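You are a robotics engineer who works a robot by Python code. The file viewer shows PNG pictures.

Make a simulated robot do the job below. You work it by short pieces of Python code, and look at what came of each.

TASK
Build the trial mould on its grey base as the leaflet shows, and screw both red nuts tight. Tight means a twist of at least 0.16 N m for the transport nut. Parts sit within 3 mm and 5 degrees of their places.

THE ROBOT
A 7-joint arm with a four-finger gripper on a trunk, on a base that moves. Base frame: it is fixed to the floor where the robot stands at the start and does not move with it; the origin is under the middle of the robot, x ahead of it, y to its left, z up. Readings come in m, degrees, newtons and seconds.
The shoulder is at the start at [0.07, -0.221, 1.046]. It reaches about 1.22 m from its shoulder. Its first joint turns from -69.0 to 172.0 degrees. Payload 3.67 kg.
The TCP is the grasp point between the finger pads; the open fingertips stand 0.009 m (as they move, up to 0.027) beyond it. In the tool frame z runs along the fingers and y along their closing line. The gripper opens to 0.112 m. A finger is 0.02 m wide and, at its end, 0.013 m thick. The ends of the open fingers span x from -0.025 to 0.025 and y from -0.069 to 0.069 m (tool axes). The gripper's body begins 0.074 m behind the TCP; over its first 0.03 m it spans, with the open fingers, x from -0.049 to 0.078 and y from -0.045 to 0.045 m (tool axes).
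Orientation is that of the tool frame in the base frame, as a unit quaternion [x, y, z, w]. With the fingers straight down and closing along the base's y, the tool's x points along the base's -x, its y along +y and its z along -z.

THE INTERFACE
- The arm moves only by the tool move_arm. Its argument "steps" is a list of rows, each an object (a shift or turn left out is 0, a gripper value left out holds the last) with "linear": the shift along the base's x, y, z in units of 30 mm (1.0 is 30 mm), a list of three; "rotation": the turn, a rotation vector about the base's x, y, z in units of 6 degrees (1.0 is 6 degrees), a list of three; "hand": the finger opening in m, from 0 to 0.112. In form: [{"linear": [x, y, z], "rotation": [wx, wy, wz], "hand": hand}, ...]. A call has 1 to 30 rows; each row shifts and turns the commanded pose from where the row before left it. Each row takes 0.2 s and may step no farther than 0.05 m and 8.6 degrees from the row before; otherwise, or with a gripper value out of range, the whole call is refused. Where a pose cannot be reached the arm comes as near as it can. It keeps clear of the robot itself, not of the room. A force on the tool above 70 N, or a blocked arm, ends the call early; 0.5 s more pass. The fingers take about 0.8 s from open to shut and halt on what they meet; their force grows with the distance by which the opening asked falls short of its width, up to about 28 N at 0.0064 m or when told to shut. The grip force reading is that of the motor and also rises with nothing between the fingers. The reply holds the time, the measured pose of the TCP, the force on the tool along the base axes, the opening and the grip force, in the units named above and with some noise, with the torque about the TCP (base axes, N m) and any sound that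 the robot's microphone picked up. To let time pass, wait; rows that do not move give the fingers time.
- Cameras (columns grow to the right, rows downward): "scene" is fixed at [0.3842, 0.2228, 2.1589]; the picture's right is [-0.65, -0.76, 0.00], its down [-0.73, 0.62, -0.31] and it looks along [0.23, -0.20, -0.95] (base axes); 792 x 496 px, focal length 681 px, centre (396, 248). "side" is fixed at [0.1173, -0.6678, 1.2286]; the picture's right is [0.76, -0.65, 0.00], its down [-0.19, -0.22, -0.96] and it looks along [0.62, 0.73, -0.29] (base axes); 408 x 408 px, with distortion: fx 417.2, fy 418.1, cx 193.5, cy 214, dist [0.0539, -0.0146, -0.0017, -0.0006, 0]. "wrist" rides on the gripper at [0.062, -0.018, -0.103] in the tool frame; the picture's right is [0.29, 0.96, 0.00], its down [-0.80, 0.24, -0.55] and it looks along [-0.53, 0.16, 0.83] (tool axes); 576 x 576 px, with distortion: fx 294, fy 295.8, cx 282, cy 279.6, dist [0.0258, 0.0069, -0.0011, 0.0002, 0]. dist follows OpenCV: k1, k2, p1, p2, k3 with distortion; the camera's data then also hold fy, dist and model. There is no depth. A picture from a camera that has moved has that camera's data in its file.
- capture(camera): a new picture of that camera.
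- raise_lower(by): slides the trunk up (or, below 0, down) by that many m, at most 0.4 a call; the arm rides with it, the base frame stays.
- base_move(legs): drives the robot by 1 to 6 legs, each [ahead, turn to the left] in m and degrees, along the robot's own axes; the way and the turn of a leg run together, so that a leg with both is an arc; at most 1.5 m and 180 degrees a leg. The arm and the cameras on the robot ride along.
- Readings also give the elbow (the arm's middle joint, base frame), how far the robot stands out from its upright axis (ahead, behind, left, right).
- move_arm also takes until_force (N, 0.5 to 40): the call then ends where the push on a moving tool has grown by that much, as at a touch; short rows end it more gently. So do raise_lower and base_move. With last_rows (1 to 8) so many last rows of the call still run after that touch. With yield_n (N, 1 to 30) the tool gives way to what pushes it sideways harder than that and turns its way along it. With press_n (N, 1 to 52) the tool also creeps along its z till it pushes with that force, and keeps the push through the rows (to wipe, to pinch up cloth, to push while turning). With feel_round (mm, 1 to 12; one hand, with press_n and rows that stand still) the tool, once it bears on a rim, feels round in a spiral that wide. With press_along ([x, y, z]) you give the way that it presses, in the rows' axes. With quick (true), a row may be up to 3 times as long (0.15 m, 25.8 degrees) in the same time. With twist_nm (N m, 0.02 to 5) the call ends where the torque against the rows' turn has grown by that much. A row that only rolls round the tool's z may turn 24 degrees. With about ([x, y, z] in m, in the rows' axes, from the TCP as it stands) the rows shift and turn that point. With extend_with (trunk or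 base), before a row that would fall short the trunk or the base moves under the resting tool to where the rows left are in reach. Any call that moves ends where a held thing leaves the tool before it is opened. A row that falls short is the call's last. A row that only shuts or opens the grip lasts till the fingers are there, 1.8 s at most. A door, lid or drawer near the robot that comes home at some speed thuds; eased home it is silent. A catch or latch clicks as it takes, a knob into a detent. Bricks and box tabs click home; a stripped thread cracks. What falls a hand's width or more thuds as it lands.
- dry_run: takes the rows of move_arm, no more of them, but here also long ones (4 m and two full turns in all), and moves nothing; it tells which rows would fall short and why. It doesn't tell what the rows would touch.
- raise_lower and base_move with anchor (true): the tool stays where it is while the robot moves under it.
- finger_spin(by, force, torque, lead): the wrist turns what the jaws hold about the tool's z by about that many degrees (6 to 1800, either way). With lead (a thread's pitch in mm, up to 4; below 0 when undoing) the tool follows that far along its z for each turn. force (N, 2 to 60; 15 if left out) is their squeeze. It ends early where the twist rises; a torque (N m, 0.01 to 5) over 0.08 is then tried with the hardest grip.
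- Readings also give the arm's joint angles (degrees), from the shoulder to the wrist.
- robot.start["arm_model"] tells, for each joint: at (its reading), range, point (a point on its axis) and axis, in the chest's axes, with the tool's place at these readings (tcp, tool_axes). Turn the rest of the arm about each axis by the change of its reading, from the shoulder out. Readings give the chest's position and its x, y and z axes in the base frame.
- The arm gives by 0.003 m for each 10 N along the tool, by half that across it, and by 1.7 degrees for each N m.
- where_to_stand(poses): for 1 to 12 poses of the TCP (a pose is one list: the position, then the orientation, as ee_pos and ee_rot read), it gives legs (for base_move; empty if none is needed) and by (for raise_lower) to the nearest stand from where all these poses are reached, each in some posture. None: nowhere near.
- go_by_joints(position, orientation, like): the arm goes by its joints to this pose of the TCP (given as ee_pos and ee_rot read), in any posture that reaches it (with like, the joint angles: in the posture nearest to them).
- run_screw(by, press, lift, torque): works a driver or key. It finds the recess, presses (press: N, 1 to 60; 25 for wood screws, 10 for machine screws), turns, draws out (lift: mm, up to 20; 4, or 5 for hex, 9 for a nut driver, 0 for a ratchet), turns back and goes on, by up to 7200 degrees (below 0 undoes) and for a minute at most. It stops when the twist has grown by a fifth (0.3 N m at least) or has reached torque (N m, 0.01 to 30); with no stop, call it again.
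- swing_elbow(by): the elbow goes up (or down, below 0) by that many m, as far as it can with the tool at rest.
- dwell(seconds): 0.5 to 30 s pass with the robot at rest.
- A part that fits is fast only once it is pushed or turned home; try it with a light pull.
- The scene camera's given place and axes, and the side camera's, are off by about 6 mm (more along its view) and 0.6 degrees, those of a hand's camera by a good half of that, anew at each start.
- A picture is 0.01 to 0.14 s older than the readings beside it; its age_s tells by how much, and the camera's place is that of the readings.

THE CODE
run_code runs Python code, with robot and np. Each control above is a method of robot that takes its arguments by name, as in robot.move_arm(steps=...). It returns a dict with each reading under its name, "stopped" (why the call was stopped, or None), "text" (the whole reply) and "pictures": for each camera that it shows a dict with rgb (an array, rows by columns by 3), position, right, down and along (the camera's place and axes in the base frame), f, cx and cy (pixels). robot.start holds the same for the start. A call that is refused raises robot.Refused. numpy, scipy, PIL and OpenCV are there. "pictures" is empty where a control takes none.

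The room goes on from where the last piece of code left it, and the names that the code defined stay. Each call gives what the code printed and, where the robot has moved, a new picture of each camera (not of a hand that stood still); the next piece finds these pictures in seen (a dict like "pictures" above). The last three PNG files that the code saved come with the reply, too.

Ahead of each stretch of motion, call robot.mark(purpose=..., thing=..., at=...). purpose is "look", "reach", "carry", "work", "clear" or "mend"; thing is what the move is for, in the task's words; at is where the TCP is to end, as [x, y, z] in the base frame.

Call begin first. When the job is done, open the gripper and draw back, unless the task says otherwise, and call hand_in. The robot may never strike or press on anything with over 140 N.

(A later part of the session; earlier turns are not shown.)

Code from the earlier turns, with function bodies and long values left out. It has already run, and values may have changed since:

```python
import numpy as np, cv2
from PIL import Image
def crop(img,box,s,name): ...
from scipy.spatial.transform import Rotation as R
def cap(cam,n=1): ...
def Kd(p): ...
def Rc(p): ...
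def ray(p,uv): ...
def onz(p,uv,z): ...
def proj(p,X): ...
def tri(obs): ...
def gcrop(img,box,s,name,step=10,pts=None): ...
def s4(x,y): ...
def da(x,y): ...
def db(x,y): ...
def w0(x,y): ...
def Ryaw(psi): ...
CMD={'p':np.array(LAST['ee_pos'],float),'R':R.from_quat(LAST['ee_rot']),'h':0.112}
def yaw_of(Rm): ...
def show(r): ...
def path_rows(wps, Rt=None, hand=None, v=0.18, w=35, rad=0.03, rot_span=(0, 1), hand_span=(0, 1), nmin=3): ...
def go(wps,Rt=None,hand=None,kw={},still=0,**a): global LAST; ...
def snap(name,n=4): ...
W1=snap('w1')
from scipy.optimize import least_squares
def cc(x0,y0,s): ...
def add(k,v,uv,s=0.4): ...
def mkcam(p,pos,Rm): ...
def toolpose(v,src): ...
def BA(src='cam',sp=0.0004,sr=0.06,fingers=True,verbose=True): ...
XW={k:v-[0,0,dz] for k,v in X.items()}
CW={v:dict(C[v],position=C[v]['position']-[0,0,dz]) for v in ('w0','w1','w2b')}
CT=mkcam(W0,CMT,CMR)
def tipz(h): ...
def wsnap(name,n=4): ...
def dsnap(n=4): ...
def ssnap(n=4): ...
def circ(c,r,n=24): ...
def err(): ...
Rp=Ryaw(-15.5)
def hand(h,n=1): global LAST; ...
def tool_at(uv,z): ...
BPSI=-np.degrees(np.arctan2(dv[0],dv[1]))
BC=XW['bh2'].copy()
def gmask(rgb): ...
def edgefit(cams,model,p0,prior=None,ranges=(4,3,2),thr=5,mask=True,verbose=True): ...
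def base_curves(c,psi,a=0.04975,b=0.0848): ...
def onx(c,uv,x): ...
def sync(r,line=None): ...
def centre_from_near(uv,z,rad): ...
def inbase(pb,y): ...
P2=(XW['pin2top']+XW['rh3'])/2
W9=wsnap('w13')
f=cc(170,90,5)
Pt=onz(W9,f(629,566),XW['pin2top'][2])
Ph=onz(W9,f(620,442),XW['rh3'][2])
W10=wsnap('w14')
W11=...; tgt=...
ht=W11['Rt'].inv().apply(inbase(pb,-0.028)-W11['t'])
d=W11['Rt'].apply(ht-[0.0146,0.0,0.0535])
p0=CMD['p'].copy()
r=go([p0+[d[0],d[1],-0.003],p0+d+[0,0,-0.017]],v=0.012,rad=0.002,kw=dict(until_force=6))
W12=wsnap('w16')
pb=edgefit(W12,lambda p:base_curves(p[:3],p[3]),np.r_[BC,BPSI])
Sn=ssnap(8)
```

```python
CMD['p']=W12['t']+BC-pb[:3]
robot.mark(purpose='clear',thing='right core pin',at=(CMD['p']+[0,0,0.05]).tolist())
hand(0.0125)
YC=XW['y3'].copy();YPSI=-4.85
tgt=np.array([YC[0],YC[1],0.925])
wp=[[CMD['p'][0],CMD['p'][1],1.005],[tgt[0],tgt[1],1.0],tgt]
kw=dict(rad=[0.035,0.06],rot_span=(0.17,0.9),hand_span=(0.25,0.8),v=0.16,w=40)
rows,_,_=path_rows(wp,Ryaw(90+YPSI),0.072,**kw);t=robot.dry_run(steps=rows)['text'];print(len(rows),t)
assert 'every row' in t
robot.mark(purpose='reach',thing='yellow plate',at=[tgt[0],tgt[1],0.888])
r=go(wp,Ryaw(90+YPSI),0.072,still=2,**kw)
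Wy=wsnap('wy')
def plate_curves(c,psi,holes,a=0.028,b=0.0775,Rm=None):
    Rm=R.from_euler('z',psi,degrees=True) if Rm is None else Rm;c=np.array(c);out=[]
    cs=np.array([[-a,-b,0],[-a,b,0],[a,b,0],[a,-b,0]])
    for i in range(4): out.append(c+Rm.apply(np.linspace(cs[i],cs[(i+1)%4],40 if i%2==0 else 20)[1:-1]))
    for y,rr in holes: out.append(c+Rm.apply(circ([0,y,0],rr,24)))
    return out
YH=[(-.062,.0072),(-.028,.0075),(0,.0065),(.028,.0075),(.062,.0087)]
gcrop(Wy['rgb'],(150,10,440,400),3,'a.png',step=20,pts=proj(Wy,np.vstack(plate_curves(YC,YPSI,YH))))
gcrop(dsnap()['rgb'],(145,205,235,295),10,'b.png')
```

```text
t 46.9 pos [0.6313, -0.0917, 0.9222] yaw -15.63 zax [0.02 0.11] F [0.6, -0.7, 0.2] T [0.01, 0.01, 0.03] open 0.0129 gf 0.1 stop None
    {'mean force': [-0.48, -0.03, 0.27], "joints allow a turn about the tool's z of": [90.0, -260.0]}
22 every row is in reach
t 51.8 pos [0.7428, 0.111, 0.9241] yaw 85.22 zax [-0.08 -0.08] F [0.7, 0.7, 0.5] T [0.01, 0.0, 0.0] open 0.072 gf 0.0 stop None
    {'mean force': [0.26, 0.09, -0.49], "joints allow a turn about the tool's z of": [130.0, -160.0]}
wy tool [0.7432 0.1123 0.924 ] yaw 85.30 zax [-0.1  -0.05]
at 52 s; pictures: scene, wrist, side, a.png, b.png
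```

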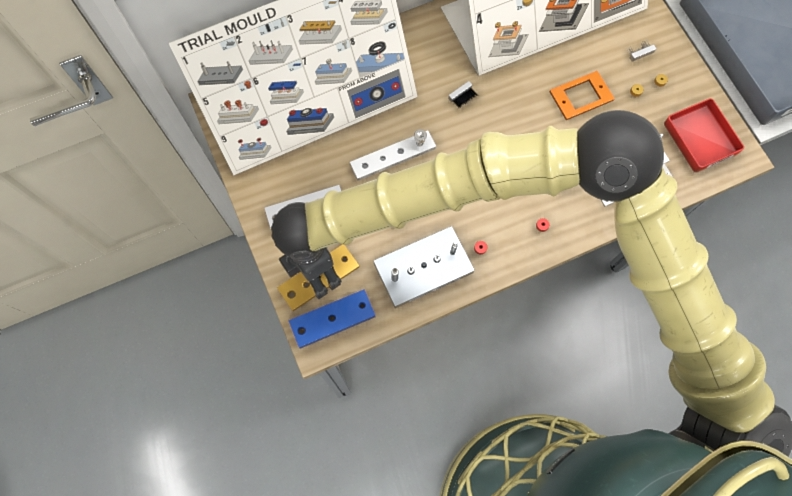

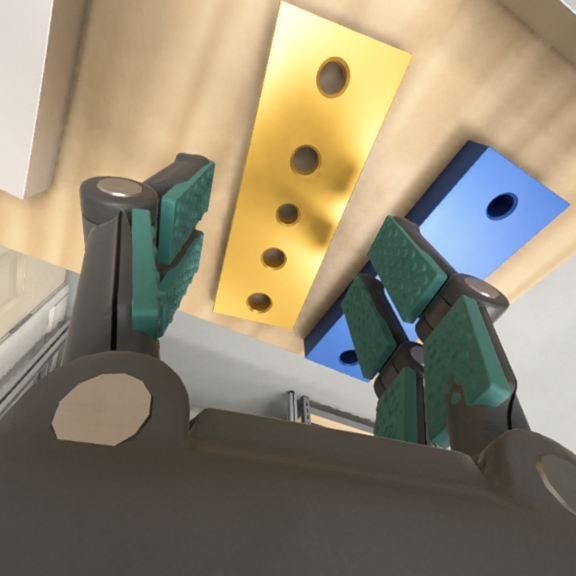

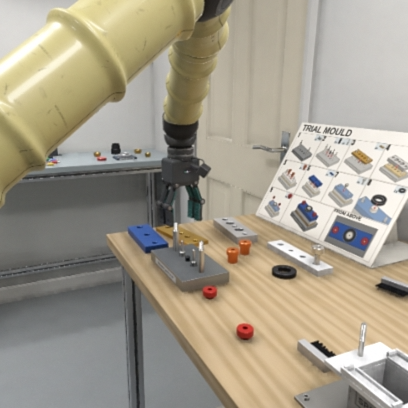

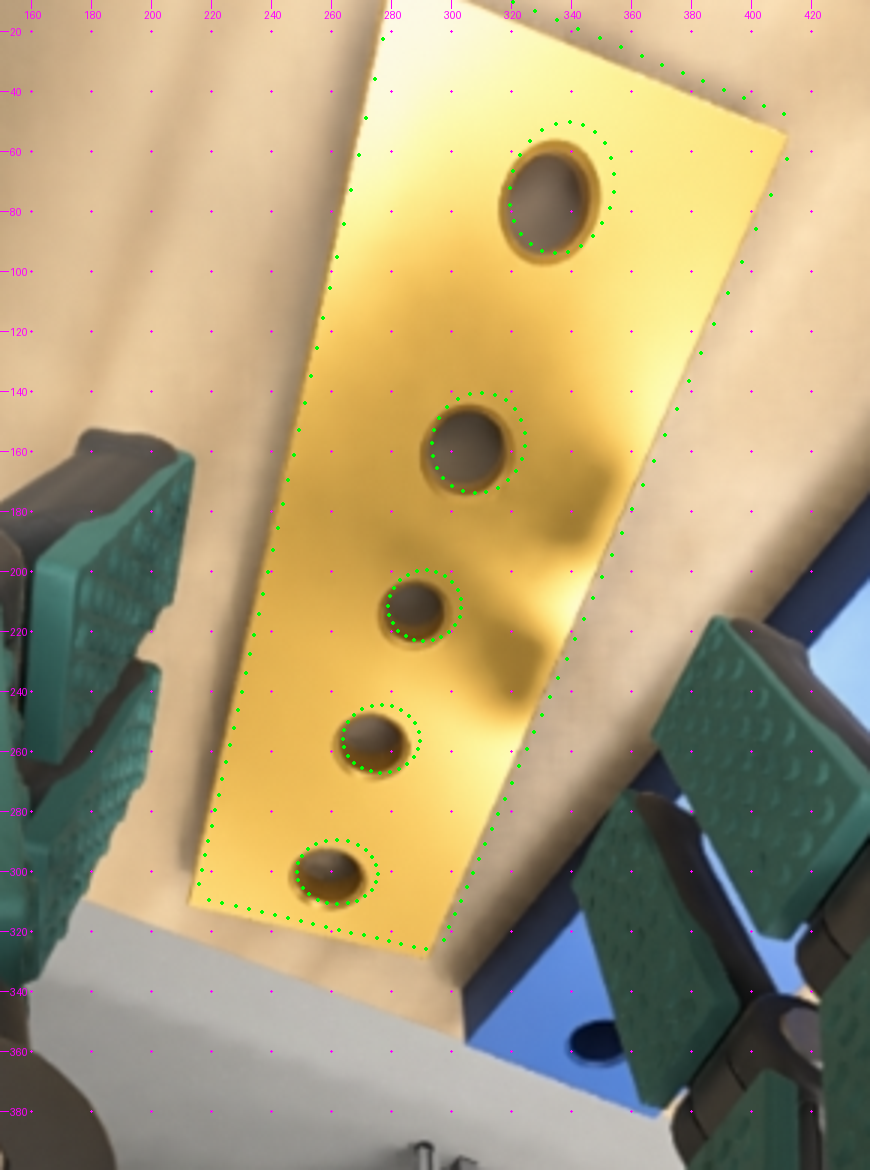

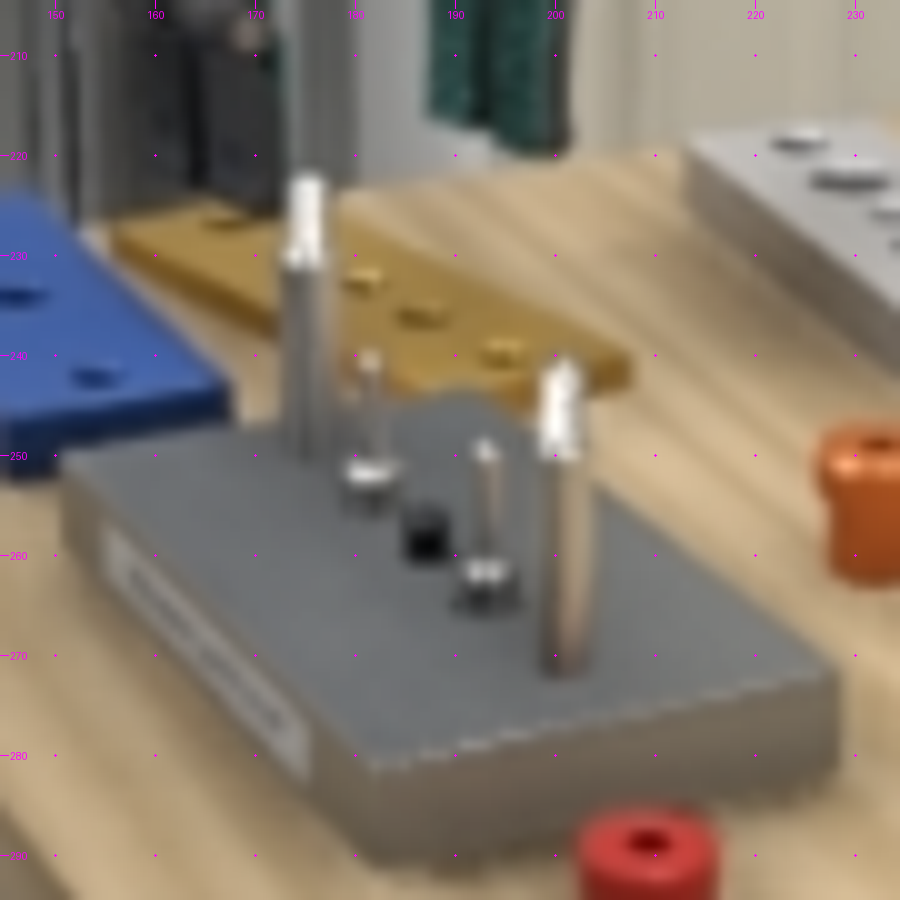

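```python
f=cc(150,10,3)
c0=onz(Wy,f(415,612),YC[2]);print(c0)
def YHf(dr): return [(-.062,.005+dr),(-.028,.006+dr),(0,.005+dr),(.028,.006+dr),(.062,.0065+dr)]
py=edgefit(Wy,lambda p:plate_curves(p[:3],p[3],[(-.062,p[6]),(-.028,p[7]),(0,p[8]),(.028,p[7]),(.062,p[9])],p[4],p[5]),np.r_[c0,YPSI,0.028,0.0775,.0069,.0073,.0063,.0084],ranges=(3,2,1.2))
print(Wy['Rt'].inv().apply(py[:3]-Wy['t']))
gcrop(Wy['rgb'],(200,0,440,340),3.5,'a.png',step=20,pts=proj(Wy,np.vstack(plate_curves(py[:3],py[3],[(-.062,py[6]),(-.028,py[7]),(0,py[8]),(.028,py[7]),(.062,py[9])],py[4],py[5]))))
gcrop(Wy['rgb'],(390,120,576,260),7,'b.png')
gcrop(W1['rgb'],(400,60,560,300),5,'c.png')
```

```text
[0.74233017 0.11103272 0.86792952]
edgefit n 214 inl 175 med px 0.20 [ 0.7422  0.1116  0.8671 -5.1162  0.0278  0.0781  0.0071  0.0064  0.0054
  0.0074]
[0.00063219 0.0009141  0.05686336]
at 52 s; pictures: a.png, b.png, c.png
```

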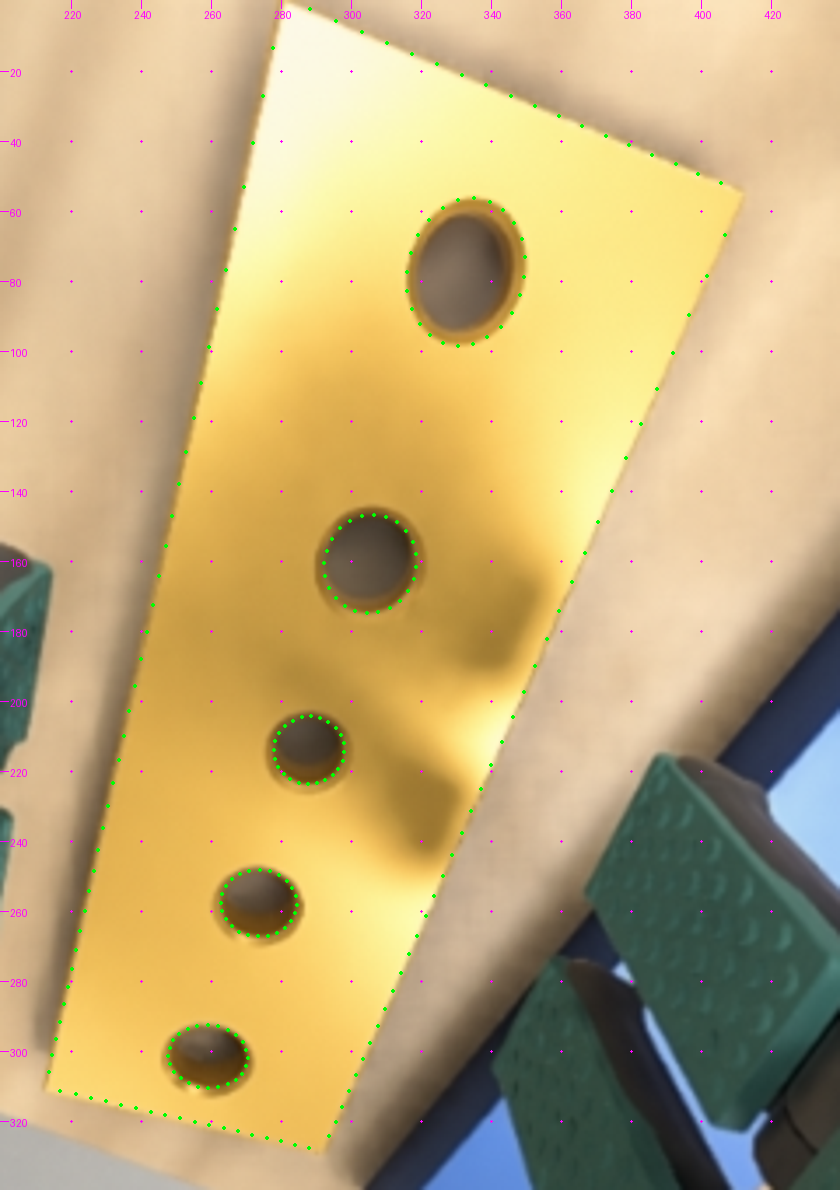

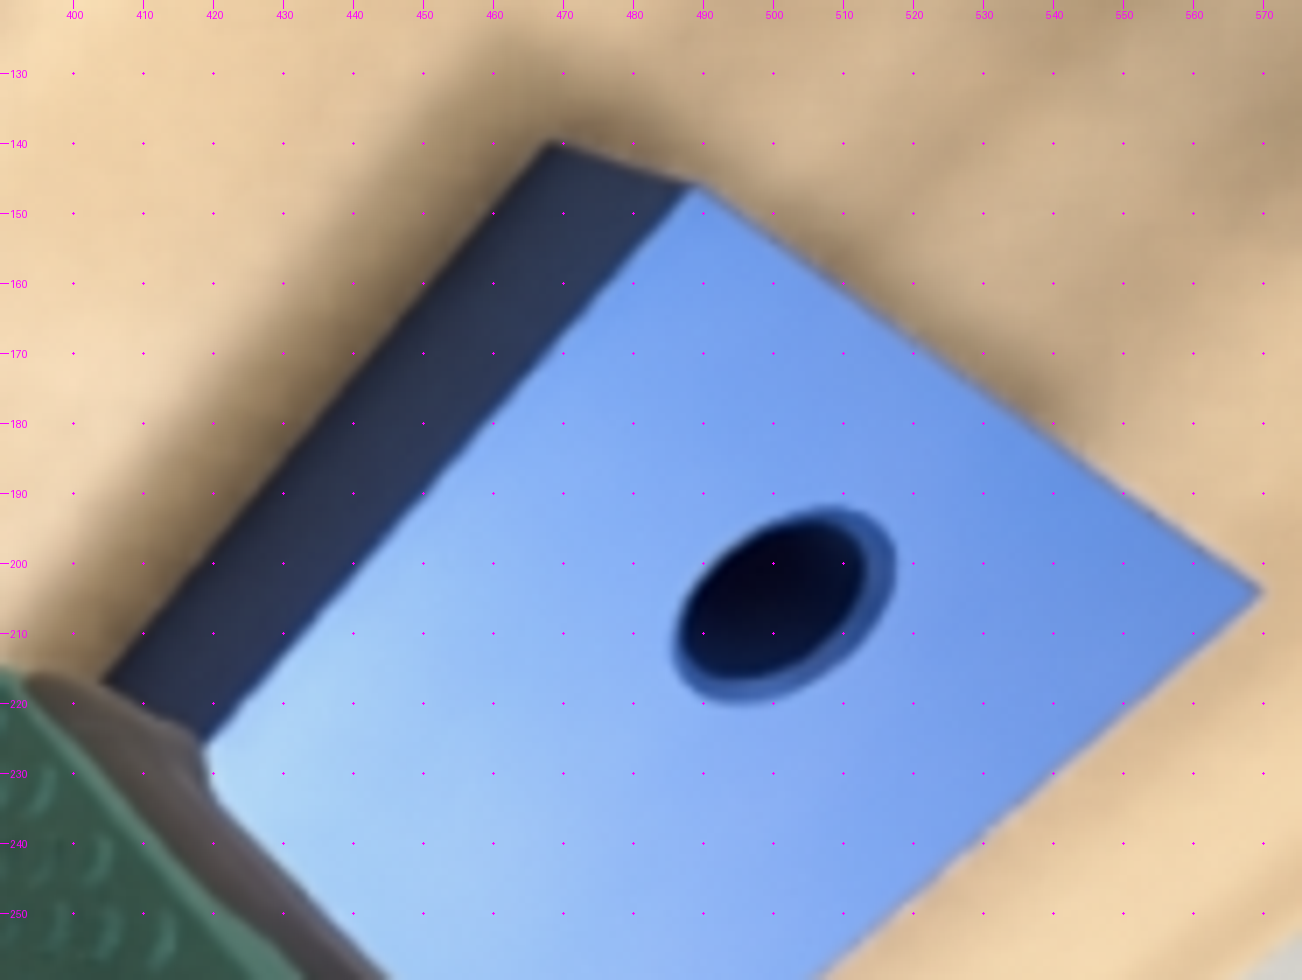

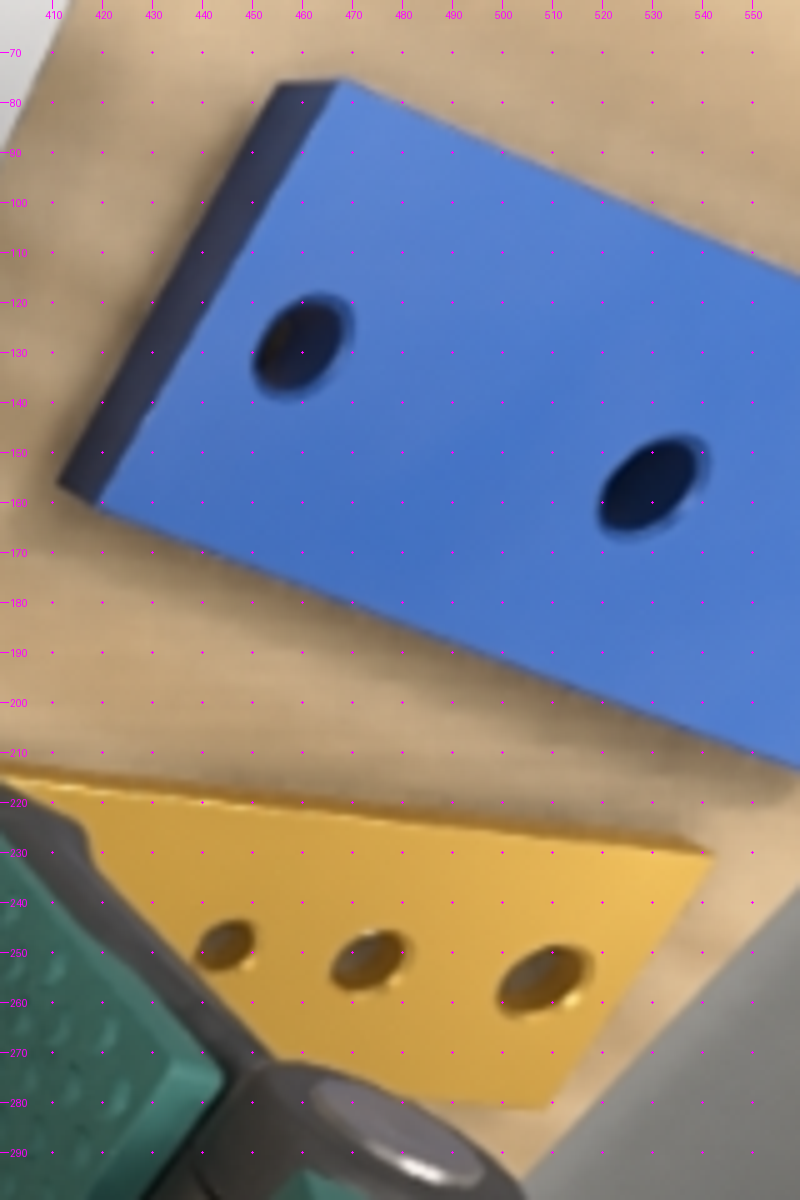

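```python
f=cc(390,120,7)
def vheight(c,uvtop,ztop,uvbot):
    T=onz(c,uvtop,ztop);s=least_squares(lambda h:proj(c,T-[0,0,h[0]])[0]-uvbot,[0.01]);return s.x[0],s.fun
hb=vheight(Wy,f(697,183),py[2]+0.008,f(551,139));print(hb)
f=cc(400,60,5);print(vheight(CW['w1'],f(716,855),0.8679,f(680,835)),vheight(CW['w1'],f(342,77),0.876,f(278,84)))
assert 0.0150<hb[0]<0.0185
CMD['p']=Wy['t'].copy()
dpsi=(py[3]+90)-yaw_of(Wy['Rt']);print(dpsi)
Rg=Ryaw(yaw_of(CMD['R'])+dpsi)
tgt=np.array([py[0],py[1],py[2]-0.008+0.0278])
r=go([tgt+[0,0,0.02],tgt],Rg,hand=0.067,v=0.05,rad=0.008,still=2)
Wy2=wsnap('wy2')
YHo=[(-.062,.0071),(-.028,.0076),(0,.0066),(.028,.0076),(.062,.0086)]
def fitplate(c,p0,holes,rg=(3,2,1.0)): return edgefit(c,lambda p:plate_curves(p[:3],p[3],holes,0.0278,0.078),p0,ranges=rg)
py2=fitplate(Wy2,py[:4],YHo);print(Wy2['Rt'].inv().apply(py2[:3]-Wy2['t']),py2[3]+90-yaw_of(Wy2['Rt']))
r=hand(0.0)
Wy3=wsnap('wy3');py3=fitplate(Wy3,py2,YHo);print(Wy3['Rt'].inv().apply(py3[:3]-Wy3['t']),py3[3]+90-yaw_of(Wy3['Rt']))
```

```text
(np.float64(0.017489835365704275), array([ 0.01995629, -0.06505993]))
(np.float64(0.008871310834673322), array([-0.02744337,  0.05013622])) (np.float64(0.01740916311338622), array([-0.03657958, -0.79167182]))
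-0.414949595018939
t 53.3 pos [0.7428, 0.1073, 0.8866] yaw 84.73 zax [0. 0.] F [-0.6, -0.2, 0.5] T [0.03, 0.02, 0.0] open 0.0666 gf 0.1 stop None
    {'mean force': [0.76, -0.33, 0.03], "joints allow a turn about the tool's z of": [130.0, -160.0]}
wy2 tool [0.7407 0.1093 0.8848] yaw 84.82 zax [-0.25 -0.07]
edgefit n 194 inl 168 med px 0.21 [ 0.741   0.1105  0.8661 -5.1725]
[-0.00121222 -0.00027559  0.01866519] 0.006879303846076823
t 54.3 pos [0.742, 0.1086, 0.8882] yaw 84.73 zax [0. 0.] F [-0.3, -1.3, 2.0] T [0.32, 0.18, 0.13] open 0.0562 gf 27.7 stop None
    {'mean force': [0.76, -1.04, 0.61], "joints allow a turn about the tool's z of": [130.0, -160.0]}
wy3 tool [0.7416 0.1109 0.8874] yaw 84.84 zax [-0.18 -0.18]
edgefit n 105 inl 85 med px 0.24 [ 0.7412  0.1103  0.8672 -5.1884]
[0.00057137 0.00029675 0.02019897] -0.02596099288876985
at 54 s; pictures: scene, wrist, side
```

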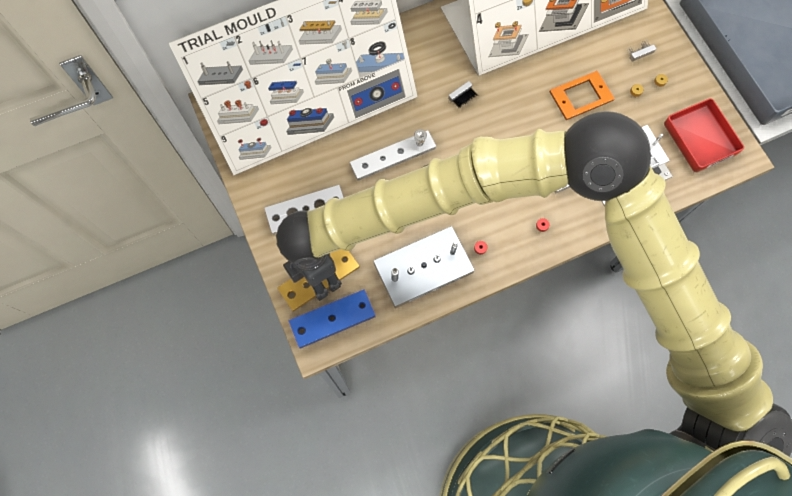

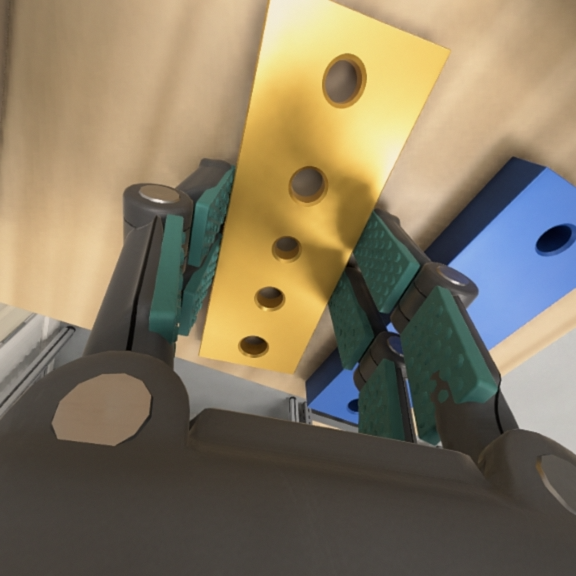

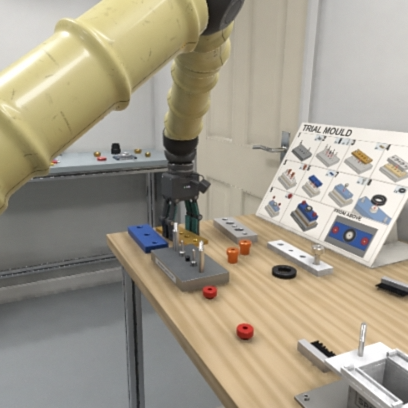

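```python
CMD['p']=Wy3['t'].copy()
Rb=Ryaw(90+BPSI)
tgt=np.array([BC[0],BC[1],0.983])
robot.mark(purpose='carry',thing='yellow plate',at=[tgt[0],tgt[1],0.911])
r=go([[CMD['p'][0],CMD['p'][1],1.005],[tgt[0],tgt[1],1.005],tgt],Rb,v=0.12,rad=[0.06,0.03],rot_span=(0.2,0.9),still=4)
Wy4=wsnap('wy4')
def fit_inhand(c,p0,holes,rg=(3,2,1.0)):
    ct=dict(CT,rgb=c['rgb'])
    return edgefit(ct,lambda p:plate_curves(p[:3],0,holes,0.0278,0.078,Rm=R.from_rotvec(p[3:6],degrees=True)*RPT),p0,ranges=rg)
RPT=Ryaw(90).inv()
ph=fit_inhand(Wy4,[0.0005,0.0003,0.0202,0,0,0],YHo)
def pillar_curves(c,psi):
    Rm=R.from_euler('z',psi,degrees=True);return [circ(np.array(c)+Rm.apply([0,y,0.0627]),0.003) for y in(-.062,.062)]
gcrop(Wy4['rgb'],(120,0,480,400),3,'a.png',step=20,pts=proj(Wy4,np.vstack(base_curves(BC,BPSI)[:4]+pillar_curves(BC,BPSI))))
gcrop(dsnap()['rgb'],(140,185,250,295),9,'b.png')
```

```text
t 58.8 pos [0.6242, -0.0612, 0.9823] yaw 74.89 zax [-0.02 -0.16] F [-0.7, 1.0, -6.0] T [0.01, 0.06, -0.03] open 0.0562 gf 27.9 stop None
    {'mean force': [0.03, -0.07, -6.87], "joints allow a turn about the tool's z of": [180.0, -170.0]}
wy4 tool [ 0.6239 -0.0613  0.9812] yaw 74.93 zax [-0.   -0.14]
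edgefit n 92 inl 81 med px 0.19 [ 3.0000e-04 -5.0000e-04  2.0400e-02 -4.9324e+00 -2.7270e-01 -9.5000e-03]
at 59 s; pictures: scene, wrist, side, a.png, b.png
```

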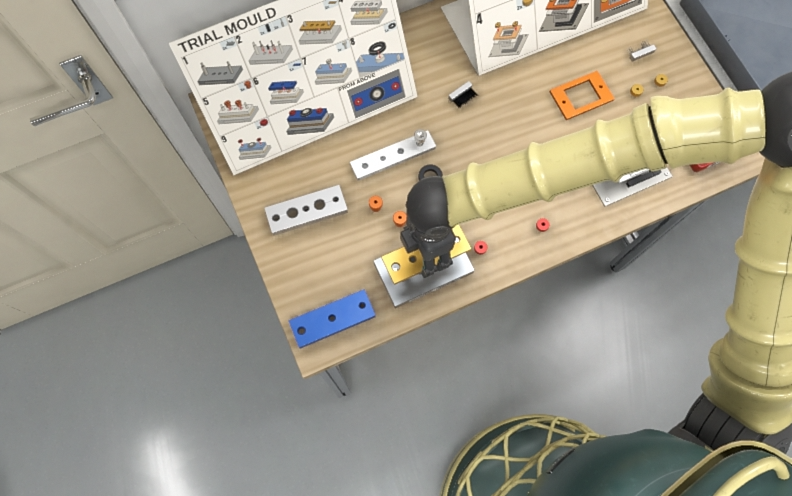

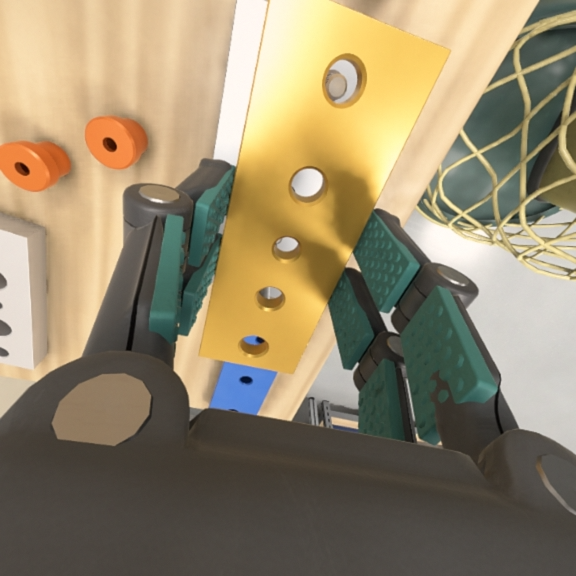

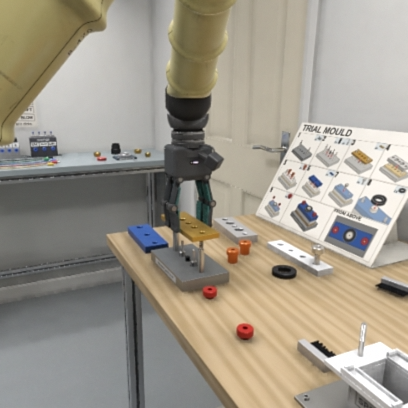

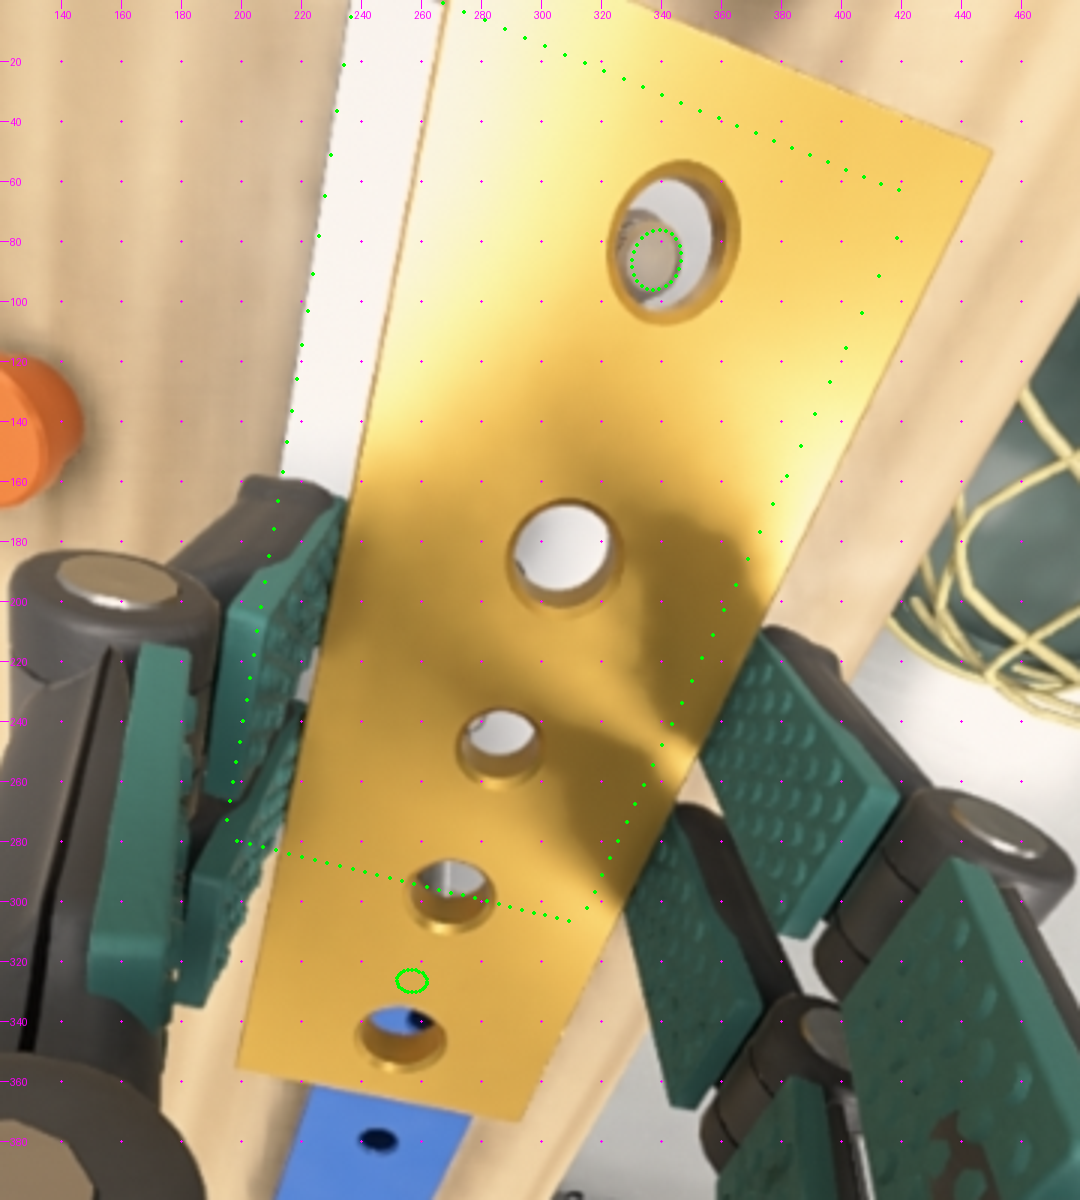

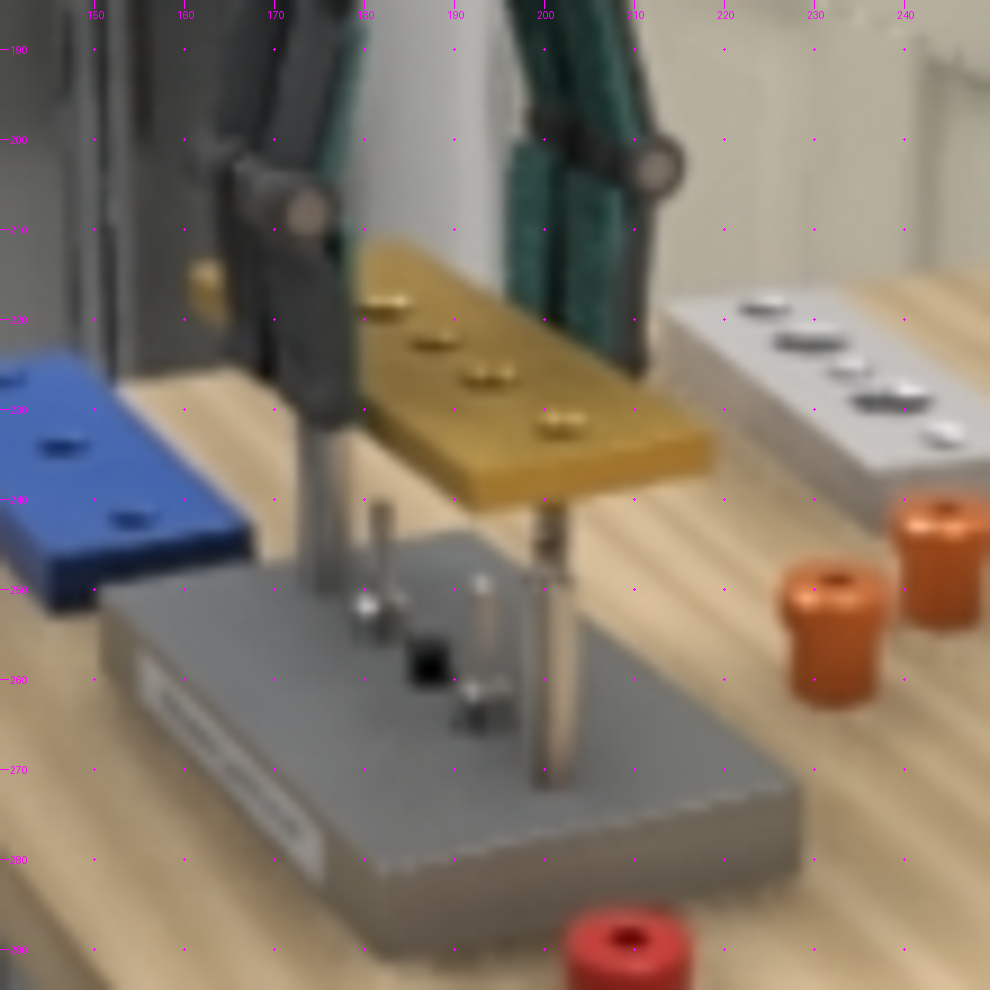

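```python
for nm_,bx in dict(c1=(425,30,470,75),c2=(185,335,225,370),c3=(275,350,310,385),h=(315,45,375,115)).items():
    a=Wy3['rgb'][bx[1]:bx[3],bx[0]:bx[2]];b=Wy4['rgb'][bx[1]:bx[3],bx[0]:bx[2]]
im=np.hstack([Wy3['rgb'][0:390,180:470],Wy4['rgb'][0:390,180:470]])
M=proj(CT,np.vstack(plate_curves([0.0005,0.0002,0.0202],0,YHo,0.0278,0.078,Rm=RPT)))-[180,0]
gcrop(im,(0,0,580,390),2.6,'a.png',step=100,pts=np.r_[M,M+[290,0]])
gcrop(Wy4['rgb'],(305,40,385,120),12,'b.png',pts=proj(Wy4,np.vstack(pillar_curves(BC,BPSI))))
Image.fromarray((Wy4['rgb']*(1-0.6*gmask(Wy4['rgb'])[...,None])).astype(np.uint8)).save('c.png')
```

```text
at 59 s; pictures: a.png, b.png, c.png
```

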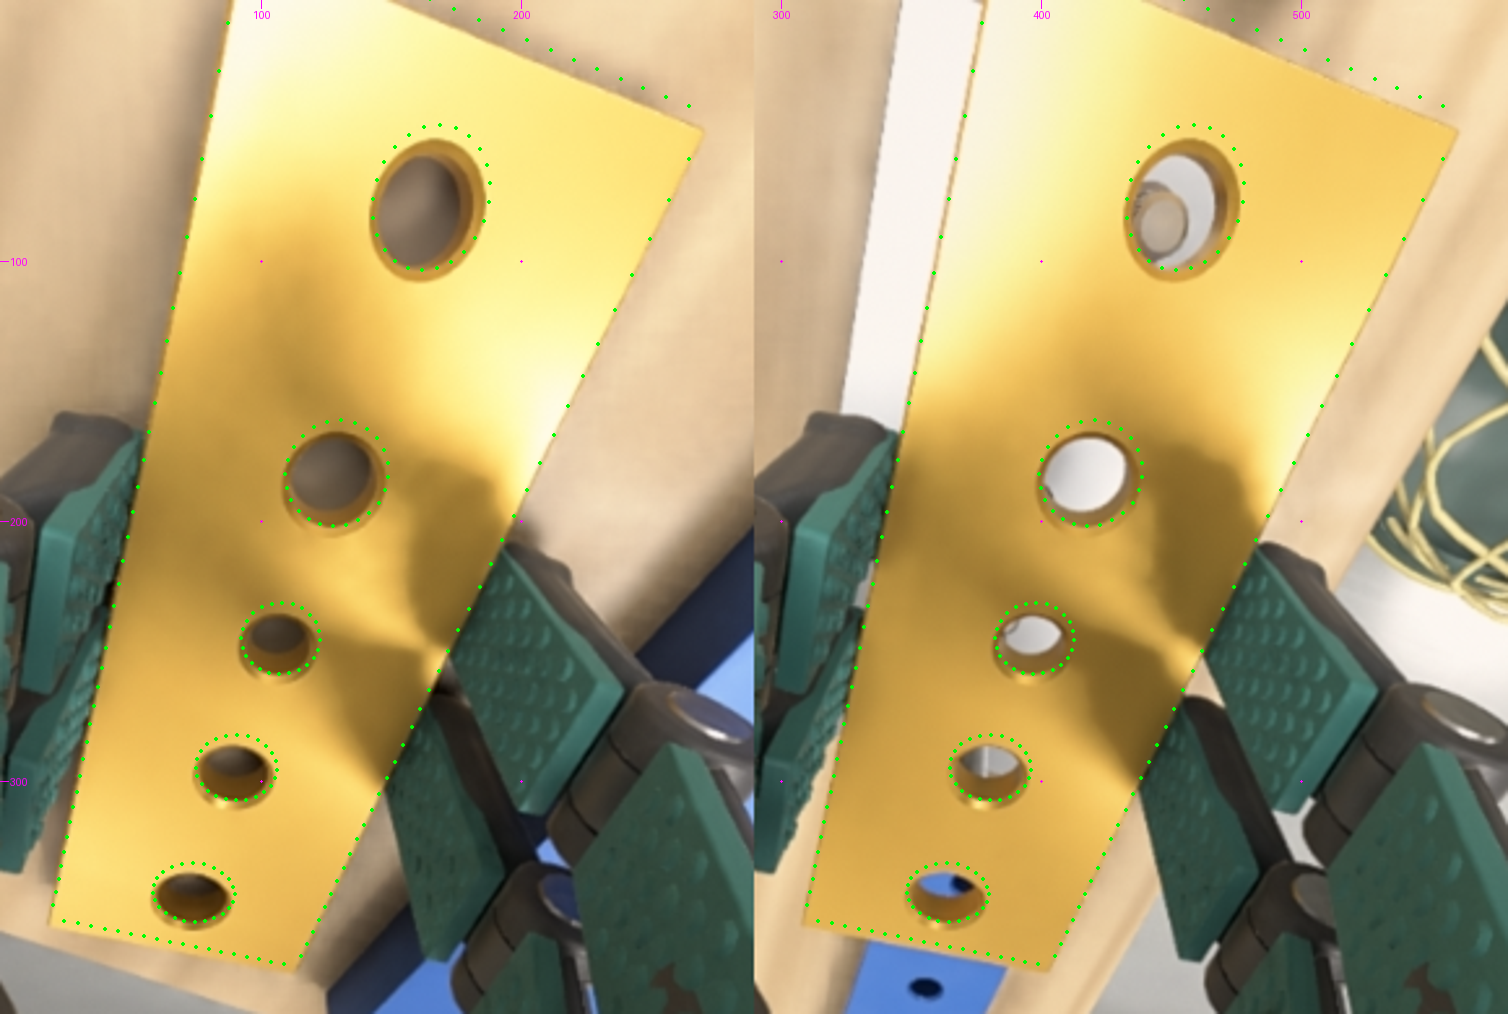

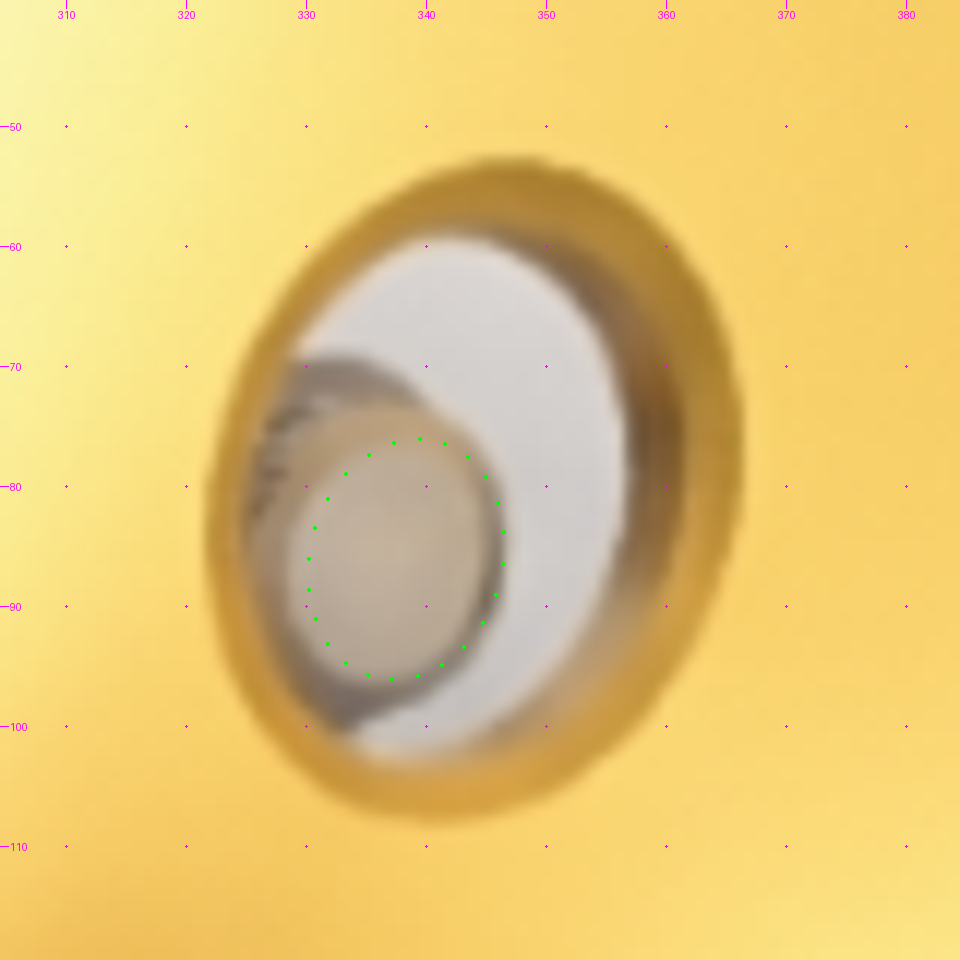

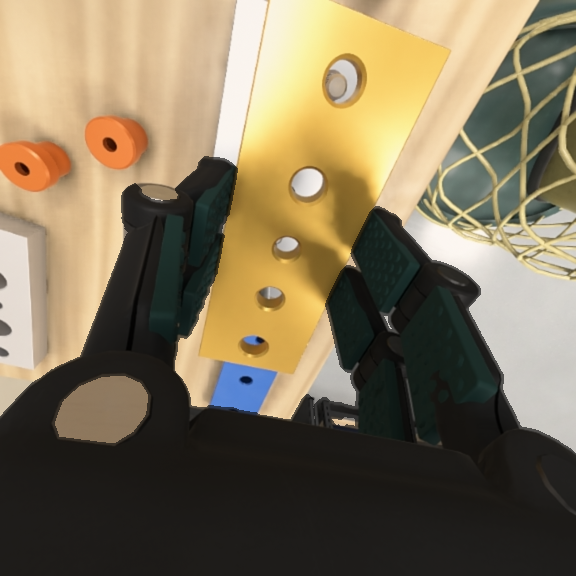

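```python
ph=fit_inhand(Wy4,[-0.0011,-0.0001,0.0195,0,0,0],YHo,rg=(3,2,1.0,1.0))
f=cc(305,40,12)
zt=Wy4['t'][2]-(BC[2]+0.0627)
pt=tool_at(f(384,562),zt);hole=ph[:3]+(R.from_rotvec(ph[3:],degrees=True)*RPT).apply([0,-0.062,0]);print('pillar',pt,'hole',hole)
# base far edge for yaw
def far_edge(p):
    Rm=R.from_euler('z',p[1],degrees=True);return [BC+Rm.apply(np.c_[np.full(30,0.04975+p[0]),np.linspace(-0.075,-0.008,30),np.zeros(30)])]
pe=edgefit(Wy4,far_edge,[0,BPSI]);print('yaw err',pe[1]+90-yaw_of(Wy4['Rt']))
def dark_centre(c,uv,rad=9):
    u,v=int(round(uv[0])),int(round(uv[1]));a=c['rgb'][v-rad:v+rad+1,u-rad:u+rad+1,0].astype(float)
    w=np.clip(((np.percentile(a,80)+a.min())/2-a)/30+0.5,0,1);yy,xx=np.mgrid[-rad:rad+1,-rad:rad+1];return np.array([u+(w*xx).sum()/w.sum(),v+(w*yy).sum()/w.sum()])
for k in('or1','or2'):
    uv=dark_centre(Wy4,proj(Wy4,XW[k])[0],11);print(k,uv,onz(Wy4,uv,XW[k][2])-XW[k])
```

```text
edgefit n 172 inl 161 med px 0.21 [-0.0009  0.      0.0188  0.2897  0.1635  0.0112]
pillar [0.05988353 0.00094218 0.03622642] hole [6.10939500e-02 2.79472285e-05 1.85997013e-02]
edgefit n 29 inl 29 med px 0.10 [ 4.00000e-04 -1.52901e+01]
yaw err -0.22256049872444805
or1 [109.47653086 144.14415058] [1.54423828e-04 4.47124626e-06 0.00000000e+00]
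or2 [ 21.89965777 168.39767283] [-2.65656196e-04 -5.97843455e-05  0.00000000e+00]
at 59 s; pictures: none, as the robot has not moved
```

```python
def align_step(c,feat_tool,target_tool,dpsi):
    # shift of the TCP that brings the held feature over the target, with a turn of dpsi
    Rn=R.from_euler('z',dpsi,degrees=True)*c['Rt']
    d=c['Rt'].apply(target_tool)-Rn.apply(feat_tool);d[2]=0;return d
d=align_step(Wy4,hole,pt,-0.2);print(d)
CMD['p']=Wy4['t'].copy();p0=CMD['p'].copy()
r=go([p0+d+[0,0,-0.004],np.r_[(p0+d)[:2],0.959]],Ryaw(yaw_of(CMD['R'])-0.2),v=0.02,rad=0.002,rot_span=(0,0.4),kw=dict(until_force=6),still=3)
Wy5=wsnap('wy5')
gcrop(Wy5['rgb'],(305,40,385,120),11,'a.png',pts=proj(Wy5,np.vstack(pillar_curves(BC,BPSI))))
gcrop(Wy5['rgb'],(220,315,290,385),12,'b.png',pts=proj(Wy5,np.vstack(pillar_curves(BC,BPSI))))
gcrop(dsnap()['rgb'],(140,185,250,295),9,'c.png')
```

```text
[-0.0003627   0.00130858  0.        ]
t 61.2 pos [0.6223, -0.0609, 0.961] yaw 74.89 zax [-0.02 -0.16] F [-0.3, 0.0, -6.5] T [-0.01, 0.0, 0.0] open 0.0562 gf 27.6 stop None
    {'mean force': [0.01, 0.06, -6.41], "joints allow a turn about the tool's z of": [180.0, -170.0]}
wy5 tool [ 0.6228 -0.0589  0.9592] yaw 74.86 zax [ 0.03 -0.13]
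at 61 s; pictures: scene, wrist, side, a.png, b.png, c.png
```

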